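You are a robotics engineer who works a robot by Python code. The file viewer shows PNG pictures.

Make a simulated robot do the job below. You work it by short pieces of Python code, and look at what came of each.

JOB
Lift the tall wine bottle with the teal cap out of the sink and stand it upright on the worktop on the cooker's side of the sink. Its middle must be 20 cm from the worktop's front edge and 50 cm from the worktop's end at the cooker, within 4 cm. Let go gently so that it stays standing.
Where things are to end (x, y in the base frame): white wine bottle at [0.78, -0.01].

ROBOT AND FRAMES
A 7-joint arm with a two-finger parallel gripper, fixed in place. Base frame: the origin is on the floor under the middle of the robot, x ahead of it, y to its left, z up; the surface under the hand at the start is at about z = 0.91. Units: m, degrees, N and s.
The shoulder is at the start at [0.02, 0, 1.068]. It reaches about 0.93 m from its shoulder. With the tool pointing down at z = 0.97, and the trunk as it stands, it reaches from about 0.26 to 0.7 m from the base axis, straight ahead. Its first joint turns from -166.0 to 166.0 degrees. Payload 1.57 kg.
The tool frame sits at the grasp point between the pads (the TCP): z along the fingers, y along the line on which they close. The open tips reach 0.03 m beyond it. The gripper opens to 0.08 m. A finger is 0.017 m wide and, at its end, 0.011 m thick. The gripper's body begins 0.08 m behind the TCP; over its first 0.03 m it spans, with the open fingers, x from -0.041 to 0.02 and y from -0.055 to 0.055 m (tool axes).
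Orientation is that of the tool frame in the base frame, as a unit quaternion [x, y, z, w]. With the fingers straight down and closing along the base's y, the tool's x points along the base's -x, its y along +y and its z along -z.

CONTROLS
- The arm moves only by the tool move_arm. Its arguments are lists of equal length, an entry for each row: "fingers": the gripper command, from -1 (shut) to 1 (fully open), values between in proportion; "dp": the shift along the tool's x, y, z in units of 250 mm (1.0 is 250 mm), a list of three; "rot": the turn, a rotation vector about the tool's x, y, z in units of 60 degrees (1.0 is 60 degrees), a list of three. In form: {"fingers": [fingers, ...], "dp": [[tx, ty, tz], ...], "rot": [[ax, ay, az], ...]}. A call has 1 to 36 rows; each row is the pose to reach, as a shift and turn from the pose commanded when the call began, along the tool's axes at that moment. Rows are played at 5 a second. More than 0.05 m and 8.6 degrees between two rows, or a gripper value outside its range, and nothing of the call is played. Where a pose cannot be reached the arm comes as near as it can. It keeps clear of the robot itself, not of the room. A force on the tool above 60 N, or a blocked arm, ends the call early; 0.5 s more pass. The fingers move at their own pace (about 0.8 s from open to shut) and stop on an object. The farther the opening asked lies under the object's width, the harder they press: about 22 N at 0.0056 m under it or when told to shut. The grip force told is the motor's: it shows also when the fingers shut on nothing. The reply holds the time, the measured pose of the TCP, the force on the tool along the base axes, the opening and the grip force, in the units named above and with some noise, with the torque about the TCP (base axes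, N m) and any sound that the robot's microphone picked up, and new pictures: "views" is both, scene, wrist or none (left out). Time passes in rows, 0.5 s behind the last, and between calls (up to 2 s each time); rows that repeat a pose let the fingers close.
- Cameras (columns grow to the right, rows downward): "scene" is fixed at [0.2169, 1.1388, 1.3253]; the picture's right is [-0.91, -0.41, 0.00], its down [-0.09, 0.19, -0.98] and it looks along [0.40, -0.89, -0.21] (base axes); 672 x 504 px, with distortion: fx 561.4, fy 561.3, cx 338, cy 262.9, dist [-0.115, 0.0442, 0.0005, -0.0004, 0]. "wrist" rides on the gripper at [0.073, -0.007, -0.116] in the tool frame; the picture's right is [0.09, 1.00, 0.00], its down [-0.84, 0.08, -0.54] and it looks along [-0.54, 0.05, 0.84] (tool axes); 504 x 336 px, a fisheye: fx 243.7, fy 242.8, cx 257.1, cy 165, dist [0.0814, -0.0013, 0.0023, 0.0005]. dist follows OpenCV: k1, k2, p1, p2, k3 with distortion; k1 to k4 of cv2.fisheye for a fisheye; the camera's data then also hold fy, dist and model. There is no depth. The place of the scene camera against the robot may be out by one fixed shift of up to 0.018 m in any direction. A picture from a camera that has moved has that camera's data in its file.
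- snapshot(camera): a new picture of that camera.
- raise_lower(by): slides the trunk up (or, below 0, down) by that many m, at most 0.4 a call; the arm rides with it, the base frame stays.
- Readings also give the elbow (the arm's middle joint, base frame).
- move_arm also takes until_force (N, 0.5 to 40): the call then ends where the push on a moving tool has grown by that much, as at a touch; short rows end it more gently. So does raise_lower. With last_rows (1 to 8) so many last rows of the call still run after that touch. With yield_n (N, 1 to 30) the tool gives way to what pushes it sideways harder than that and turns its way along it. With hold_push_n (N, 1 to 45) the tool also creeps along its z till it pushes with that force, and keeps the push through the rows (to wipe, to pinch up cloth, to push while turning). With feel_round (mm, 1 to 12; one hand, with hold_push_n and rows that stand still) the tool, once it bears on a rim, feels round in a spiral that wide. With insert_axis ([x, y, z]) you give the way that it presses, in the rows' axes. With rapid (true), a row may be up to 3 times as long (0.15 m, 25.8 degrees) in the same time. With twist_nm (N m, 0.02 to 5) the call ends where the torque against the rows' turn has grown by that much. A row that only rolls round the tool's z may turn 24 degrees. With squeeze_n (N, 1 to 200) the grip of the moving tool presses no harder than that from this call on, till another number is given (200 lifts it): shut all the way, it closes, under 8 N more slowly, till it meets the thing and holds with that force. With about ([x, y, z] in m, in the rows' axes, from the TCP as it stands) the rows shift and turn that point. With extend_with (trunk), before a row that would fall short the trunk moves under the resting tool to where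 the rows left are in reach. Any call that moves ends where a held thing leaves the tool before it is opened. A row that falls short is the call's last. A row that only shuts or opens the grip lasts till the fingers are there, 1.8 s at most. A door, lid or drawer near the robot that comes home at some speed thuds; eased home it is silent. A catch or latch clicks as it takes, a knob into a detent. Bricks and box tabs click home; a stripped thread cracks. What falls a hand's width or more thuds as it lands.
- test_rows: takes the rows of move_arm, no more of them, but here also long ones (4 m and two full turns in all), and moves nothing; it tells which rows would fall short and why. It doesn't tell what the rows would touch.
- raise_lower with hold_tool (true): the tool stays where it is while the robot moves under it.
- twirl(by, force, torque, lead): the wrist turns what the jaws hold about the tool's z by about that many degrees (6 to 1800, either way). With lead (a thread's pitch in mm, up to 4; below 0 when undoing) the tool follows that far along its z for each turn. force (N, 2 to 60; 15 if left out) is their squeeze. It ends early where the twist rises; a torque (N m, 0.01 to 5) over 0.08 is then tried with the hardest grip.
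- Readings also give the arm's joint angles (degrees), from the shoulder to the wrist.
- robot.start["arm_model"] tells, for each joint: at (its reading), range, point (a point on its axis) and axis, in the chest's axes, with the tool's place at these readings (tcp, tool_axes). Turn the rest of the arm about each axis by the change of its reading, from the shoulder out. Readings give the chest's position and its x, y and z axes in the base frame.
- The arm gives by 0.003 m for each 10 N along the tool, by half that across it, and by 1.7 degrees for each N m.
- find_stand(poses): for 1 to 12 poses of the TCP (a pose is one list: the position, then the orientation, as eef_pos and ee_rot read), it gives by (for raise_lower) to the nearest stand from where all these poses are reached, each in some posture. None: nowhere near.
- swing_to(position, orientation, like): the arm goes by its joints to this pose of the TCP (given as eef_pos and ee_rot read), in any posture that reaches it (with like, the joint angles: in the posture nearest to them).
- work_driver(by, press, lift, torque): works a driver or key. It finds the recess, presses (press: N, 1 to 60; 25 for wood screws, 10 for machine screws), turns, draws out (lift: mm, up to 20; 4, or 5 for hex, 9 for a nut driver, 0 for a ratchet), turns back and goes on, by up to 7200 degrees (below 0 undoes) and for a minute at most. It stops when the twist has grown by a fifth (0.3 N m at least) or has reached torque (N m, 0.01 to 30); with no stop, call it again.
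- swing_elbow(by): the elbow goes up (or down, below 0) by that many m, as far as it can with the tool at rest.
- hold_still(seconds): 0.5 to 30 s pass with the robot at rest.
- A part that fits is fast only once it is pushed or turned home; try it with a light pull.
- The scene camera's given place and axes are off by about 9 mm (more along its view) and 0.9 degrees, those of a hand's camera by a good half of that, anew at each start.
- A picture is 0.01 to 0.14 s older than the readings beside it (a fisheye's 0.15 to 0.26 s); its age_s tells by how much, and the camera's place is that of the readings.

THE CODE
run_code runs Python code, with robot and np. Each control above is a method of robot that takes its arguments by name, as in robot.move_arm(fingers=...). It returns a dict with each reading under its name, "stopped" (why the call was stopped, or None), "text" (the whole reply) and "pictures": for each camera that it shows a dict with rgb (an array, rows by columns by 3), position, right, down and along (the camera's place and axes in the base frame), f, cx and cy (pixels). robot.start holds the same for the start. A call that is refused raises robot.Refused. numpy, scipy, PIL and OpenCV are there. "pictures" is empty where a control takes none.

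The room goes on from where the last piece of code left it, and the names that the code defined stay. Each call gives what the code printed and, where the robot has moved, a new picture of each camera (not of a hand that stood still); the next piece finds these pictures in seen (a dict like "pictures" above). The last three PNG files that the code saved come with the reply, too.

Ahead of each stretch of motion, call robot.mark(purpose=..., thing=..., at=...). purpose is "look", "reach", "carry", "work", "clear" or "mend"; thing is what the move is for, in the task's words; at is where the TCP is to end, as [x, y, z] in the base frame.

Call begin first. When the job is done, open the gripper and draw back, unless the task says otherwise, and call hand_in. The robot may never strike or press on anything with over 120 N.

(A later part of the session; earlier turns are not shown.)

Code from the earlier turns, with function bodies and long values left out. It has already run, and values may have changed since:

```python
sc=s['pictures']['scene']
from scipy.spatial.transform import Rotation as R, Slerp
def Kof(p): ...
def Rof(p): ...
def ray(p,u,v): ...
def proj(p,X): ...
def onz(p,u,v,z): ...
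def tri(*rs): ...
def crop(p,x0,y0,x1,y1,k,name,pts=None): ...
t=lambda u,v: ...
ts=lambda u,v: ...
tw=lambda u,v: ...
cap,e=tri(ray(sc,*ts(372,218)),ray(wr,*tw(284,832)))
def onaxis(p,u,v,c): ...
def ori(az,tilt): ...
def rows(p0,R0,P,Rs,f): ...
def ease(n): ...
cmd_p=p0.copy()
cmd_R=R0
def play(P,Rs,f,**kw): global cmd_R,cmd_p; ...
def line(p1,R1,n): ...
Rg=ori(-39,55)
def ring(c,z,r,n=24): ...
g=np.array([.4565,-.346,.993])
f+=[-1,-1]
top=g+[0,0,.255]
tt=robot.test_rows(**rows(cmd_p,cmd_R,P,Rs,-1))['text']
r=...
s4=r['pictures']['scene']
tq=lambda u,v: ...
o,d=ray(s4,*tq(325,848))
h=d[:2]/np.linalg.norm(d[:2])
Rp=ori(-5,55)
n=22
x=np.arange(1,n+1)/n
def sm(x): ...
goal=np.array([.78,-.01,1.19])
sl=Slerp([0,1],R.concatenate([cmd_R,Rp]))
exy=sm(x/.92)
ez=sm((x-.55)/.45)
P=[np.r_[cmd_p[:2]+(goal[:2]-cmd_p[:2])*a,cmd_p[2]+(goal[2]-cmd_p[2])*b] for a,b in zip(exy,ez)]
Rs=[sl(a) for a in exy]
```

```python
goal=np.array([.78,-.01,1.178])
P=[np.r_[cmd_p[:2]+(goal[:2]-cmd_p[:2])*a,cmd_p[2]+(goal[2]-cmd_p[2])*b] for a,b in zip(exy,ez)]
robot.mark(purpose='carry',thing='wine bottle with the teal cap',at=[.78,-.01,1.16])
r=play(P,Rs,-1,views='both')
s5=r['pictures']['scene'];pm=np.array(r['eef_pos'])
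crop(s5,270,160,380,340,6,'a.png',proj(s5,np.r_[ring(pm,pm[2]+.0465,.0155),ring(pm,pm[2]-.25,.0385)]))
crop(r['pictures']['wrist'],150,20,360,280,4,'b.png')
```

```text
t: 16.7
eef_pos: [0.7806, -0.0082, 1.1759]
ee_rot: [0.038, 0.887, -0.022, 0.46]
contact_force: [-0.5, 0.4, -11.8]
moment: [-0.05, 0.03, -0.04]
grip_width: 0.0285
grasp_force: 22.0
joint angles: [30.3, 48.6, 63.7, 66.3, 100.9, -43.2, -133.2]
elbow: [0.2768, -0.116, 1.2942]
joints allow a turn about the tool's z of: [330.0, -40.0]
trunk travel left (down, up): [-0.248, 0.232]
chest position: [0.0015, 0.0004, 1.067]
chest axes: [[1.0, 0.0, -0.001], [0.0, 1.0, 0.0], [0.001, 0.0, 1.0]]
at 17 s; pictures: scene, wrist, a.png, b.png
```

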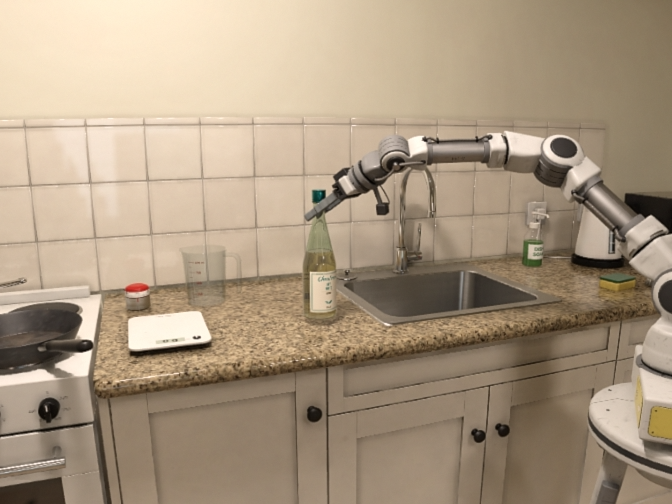

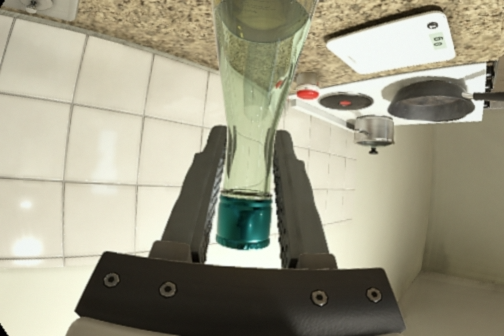

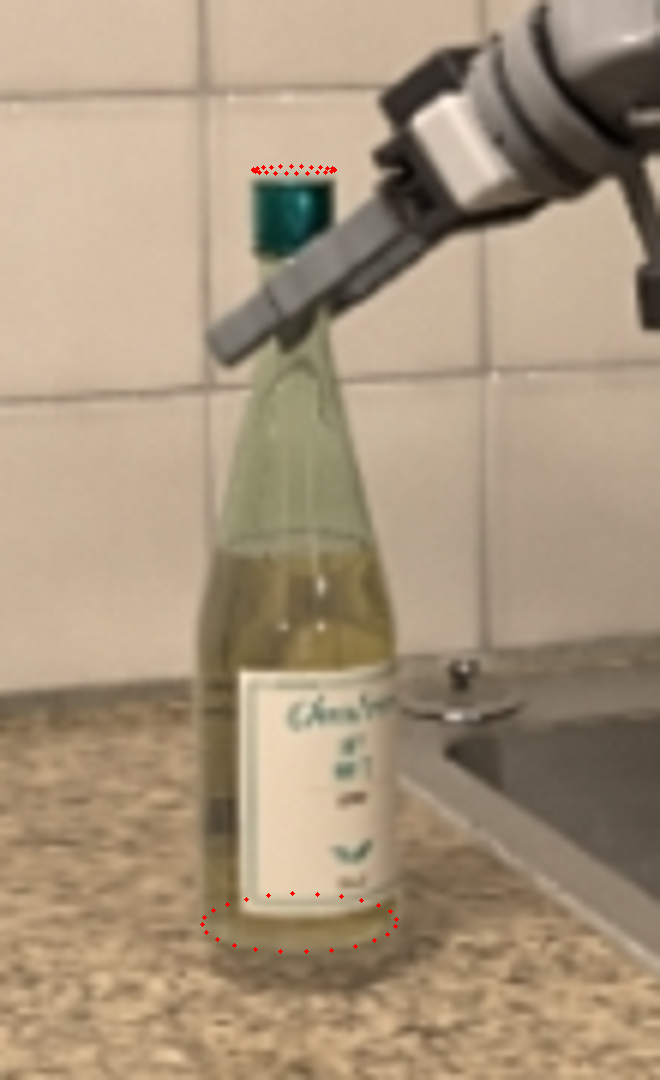

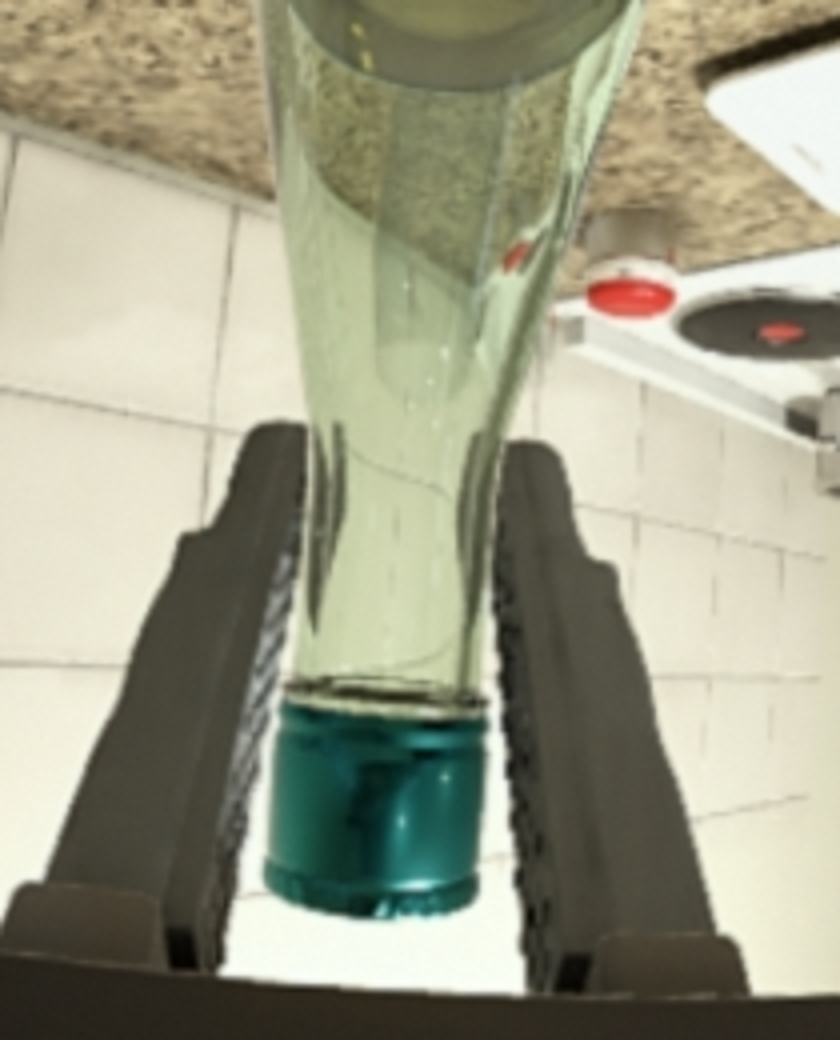

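```python
P=[cmd_p-[0,0,.0025*i] for i in range(1,14)]
robot.mark(purpose='carry',thing='wine bottle with the teal cap',at=[.78,-.01,1.16])
r=play(P,[Rp]*len(P),-1,until_force=8,views='both')
s5=r['pictures']['scene'];pm=np.array(r['eef_pos'])
crop(s5,270,160,380,340,6,'a.png',proj(s5,np.r_[ring(pm,pm[2]+.0465,.0155),ring(pm,pm[2]-.25,.0385)]))
```

```text
t: 19.0
eef_pos: [0.7803, -0.0084, 1.1616]
ee_rot: [0.038, 0.887, -0.022, 0.46]
contact_force: [1.2, -0.1, -7.0]
moment: [-0.01, -0.02, 0.0]
grip_width: 0.0285
grasp_force: 21.9
joint angles: [30.6, 48.7, 62.6, 68.2, 99.6, -41.6, -130.9]
elbow: [0.2758, -0.1161, 1.2927]
joints allow a turn about the tool's z of: [330.0, -40.0]
trunk travel left (down, up): [-0.247, 0.233]
chest position: [0.0014, 0.0004, 1.0669]
chest axes: [[1.0, 0.0, -0.0007], [0.0, 1.0, -0.0001], [0.0007, 0.0001, 1.0]]
stopped in row 9: the force on the tool changed by as much as was asked; the commanded pose now lies on the row's line, as far along as the tool got
at 19 s; pictures: scene, wrist, a.png
```

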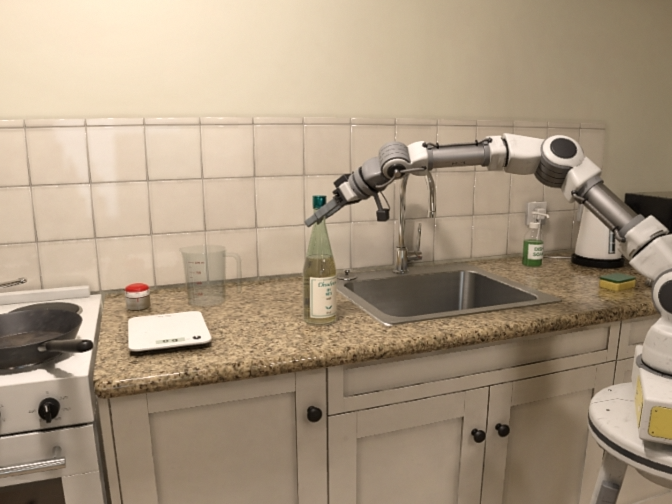

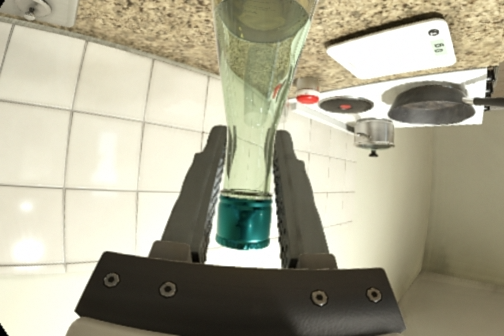

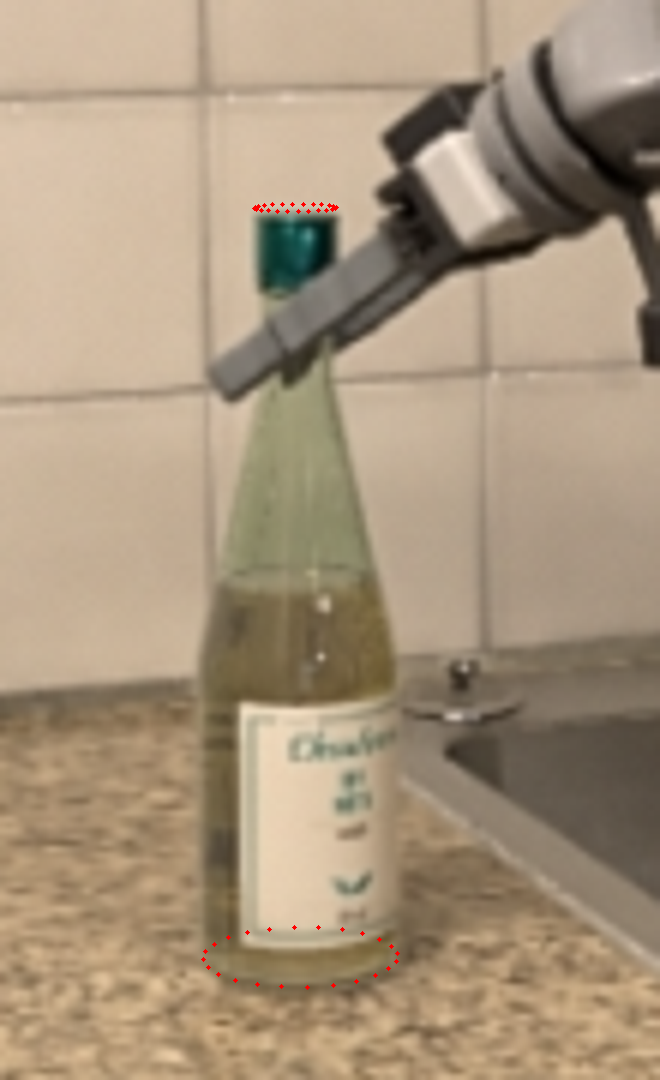

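```python
q=cmd_p-[0,0,.0015]
r=play([q],[cmd_R],-1)
if abs(r['contact_force'][2])<4.5 and np.hypot(*r['contact_force'][:2])<3.5:
    back=cmd_p-cmd_R.apply([0,0,.15])
    Pb,Rb=line(back,cmd_R,9)
    P=[cmd_p.copy()]*2+Pb;Rs=[cmd_R]*2+Rb;f=[-.1,.5]+[1]*9
    tt=robot.test_rows(**rows(cmd_p,cmd_R,P,Rs,f))['text'];print(tt)
    if 'every row' in tt:
        robot.mark(purpose='clear',thing='wine bottle with the teal cap',at=back.tolist())
        r=play(P,Rs,f,views='both')
        s6=r['pictures']['scene'];w6=r['pictures']['wrist'];G=[.78,-.01]
        M=np.r_[ring(G,1.207,.0155),ring(G,.91,.0385)]
        crop(s6,270,160,380,340,6,'a.png',proj(s6,M))
        crop(w6,190,0,330,180,6,'b.png',proj(w6,M))
```

```text
t: 19.5
eef_pos: [0.7802, -0.0086, 1.1616]
ee_rot: [0.039, 0.887, -0.021, 0.46]
contact_force: [0.0, 1.3, -4.5]
moment: [-0.02, 0.09, -0.02]
grip_width: 0.0285
grasp_force: 22.6
joint angles: [30.6, 48.8, 62.7, 68.2, 99.6, -41.6, -130.9]
elbow: [0.2758, -0.1161, 1.2927]
joints allow a turn about the tool's z of: [330.0, -40.0]
trunk travel left (down, up): [-0.247, 0.233]
chest position: [0.0012, 0.0004, 1.067]
chest axes: [[1.0, 0.0, -0.0005], [0.0, 1.0, 0.0], [0.0005, 0.0, 1.0]]
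at 20 s; pictures: scene, wrist
```

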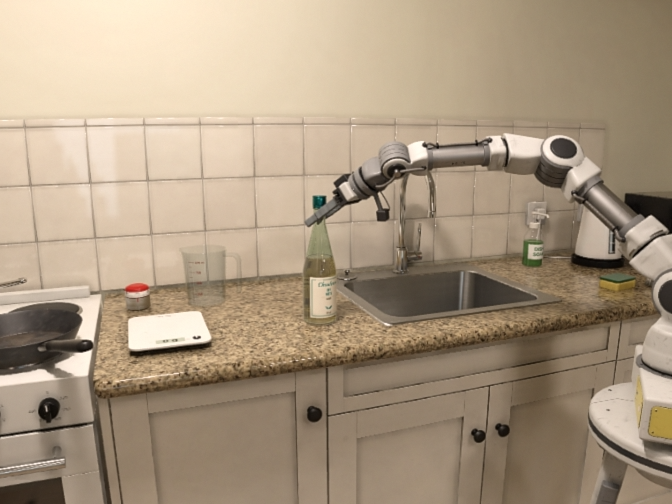

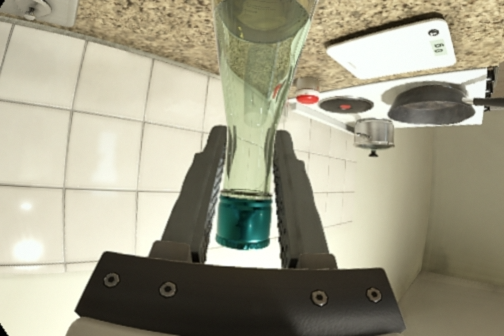

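```python
q=cmd_p-[0,0,.001]
back=q-cmd_R.apply([0,0,.15])
P=[q,q]+[q+(back-q)*e for e in ease(9)];Rs=[cmd_R]*11;f=[-.1,.5]+[1]*9
tt=robot.test_rows(**rows(cmd_p,cmd_R,P,Rs,f))['text'];print(tt)
if 'every row' in tt:
    robot.mark(purpose='clear',thing='wine bottle with the teal cap',at=back.tolist())
    r=play(P,Rs,f,views='both')
    s6=r['pictures']['scene'];w6=r['pictures']['wrist'];G=[.78,-.01]
    M=np.r_[ring(G,1.207,.0155),ring(G,.91,.0385)]
    crop(s6,270,160,380,340,6,'a.png',proj(s6,M))
    crop(w6,190,0,330,180,6,'b.png',proj(w6,M))
    def teal(p,box):
        x0,y0,x1,y1=box;a=p['rgb'][y0:y1,x0:x1].astype(int)
        m=(a[...,1]-a[...,0]>20)&(a[...,2]-a[...,0]>15);v,u=np.nonzero(m);return u.mean()+x0,v.mean()+y0
    c,e=tri(ray(s6,*teal(s6,(300,180,340,220))),ray(w6,*teal(w6,(210,60,300,200))));print('cap',c,e)
    A=onz(sc,*t(285,1155),.905);B=onz(sc,*t(1900,920),.905);u=(B-A)[:2]/np.linalg.norm((B-A)[:2]);dv=(c-A)[:2]
    print('from end',dv@u,'from front',abs(u[0]*dv[1]-u[1]*dv[0]))
```

```text
every row is in reach
t: 24.1
eef_pos: [0.6583, 0.0017, 1.2447]
ee_rot: [0.038, 0.886, -0.02, 0.461]
contact_force: [0.2, -0.2, -0.7]
moment: [0.01, 0.0, -0.02]
grip_width: 0.0796
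grasp_force: 0.0
joint angles: [50.4, 29.2, 75.8, 88.6, 111.2, -41.3, -128.0]
elbow: [0.1611, -0.1184, 1.3788]
joints allow a turn about the tool's z of: [330.0, -40.0]
trunk travel left (down, up): [-0.247, 0.233]
chest position: [-0.0002, -0.0004, 1.0688]
chest axes: [[1.0, 0.0, -0.0001], [0.0, 1.0, 0.0], [0.0001, 0.0, 1.0]]
cap [ 0.7841 -0.0105  1.1905] [np.float64(0.00039657788755960714), np.float64(0.00039657788755945384)]
from end 0.497438316212292 from front 0.20180095199794323
at 24 s; pictures: scene, wrist, a.png, b.png
```

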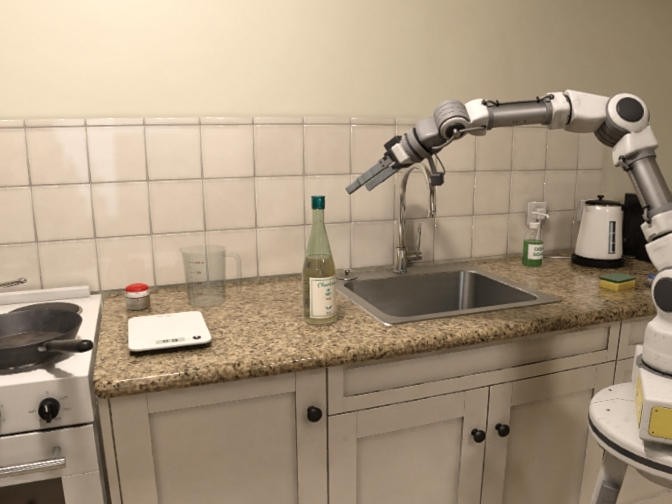

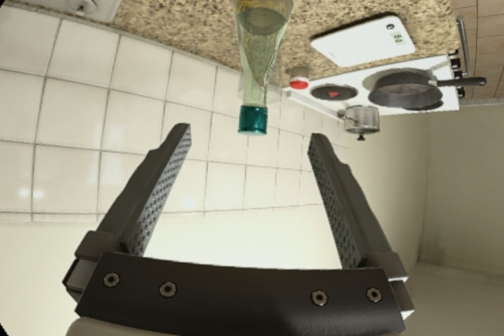

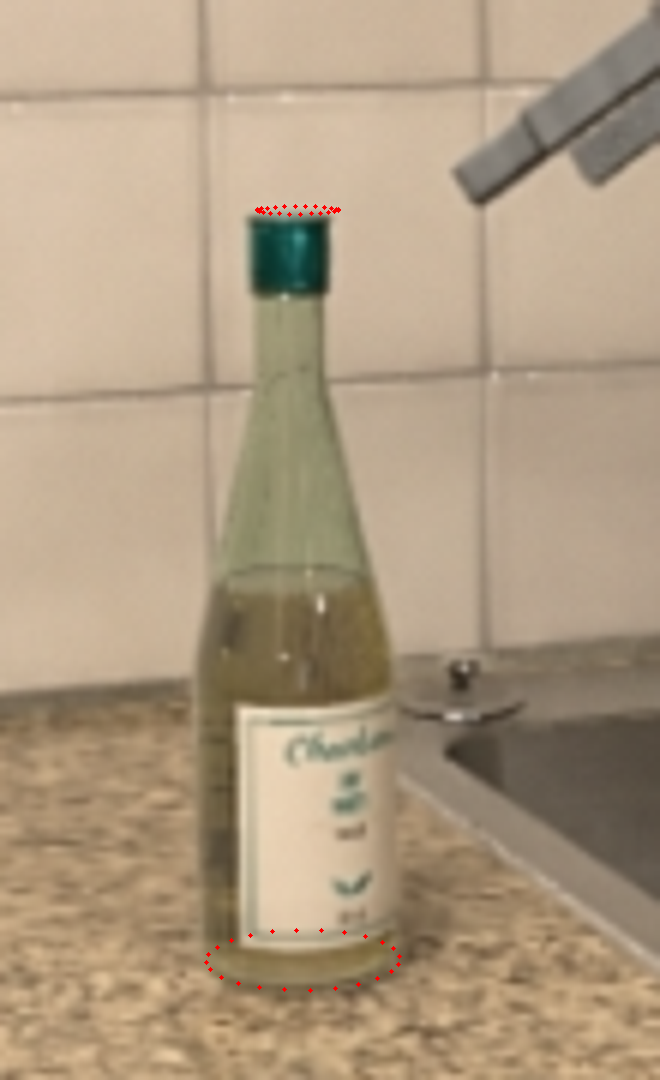

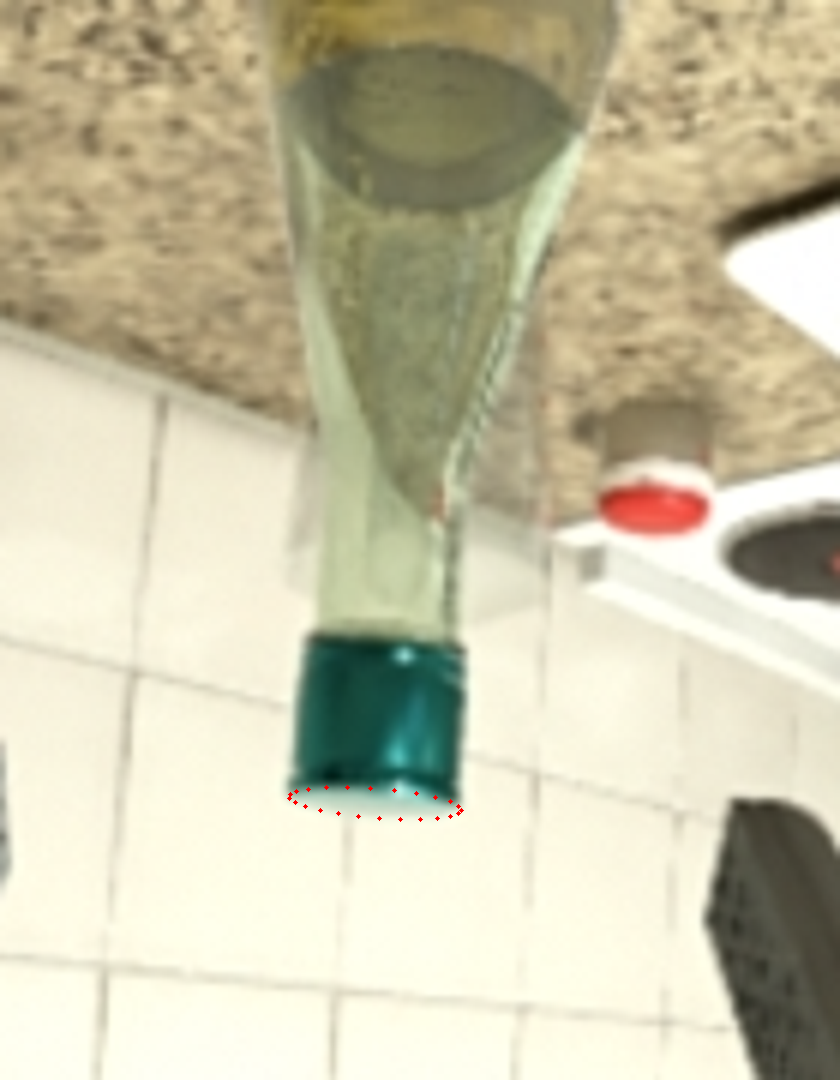

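Request:
hand_in()

```text
Handed in.
```

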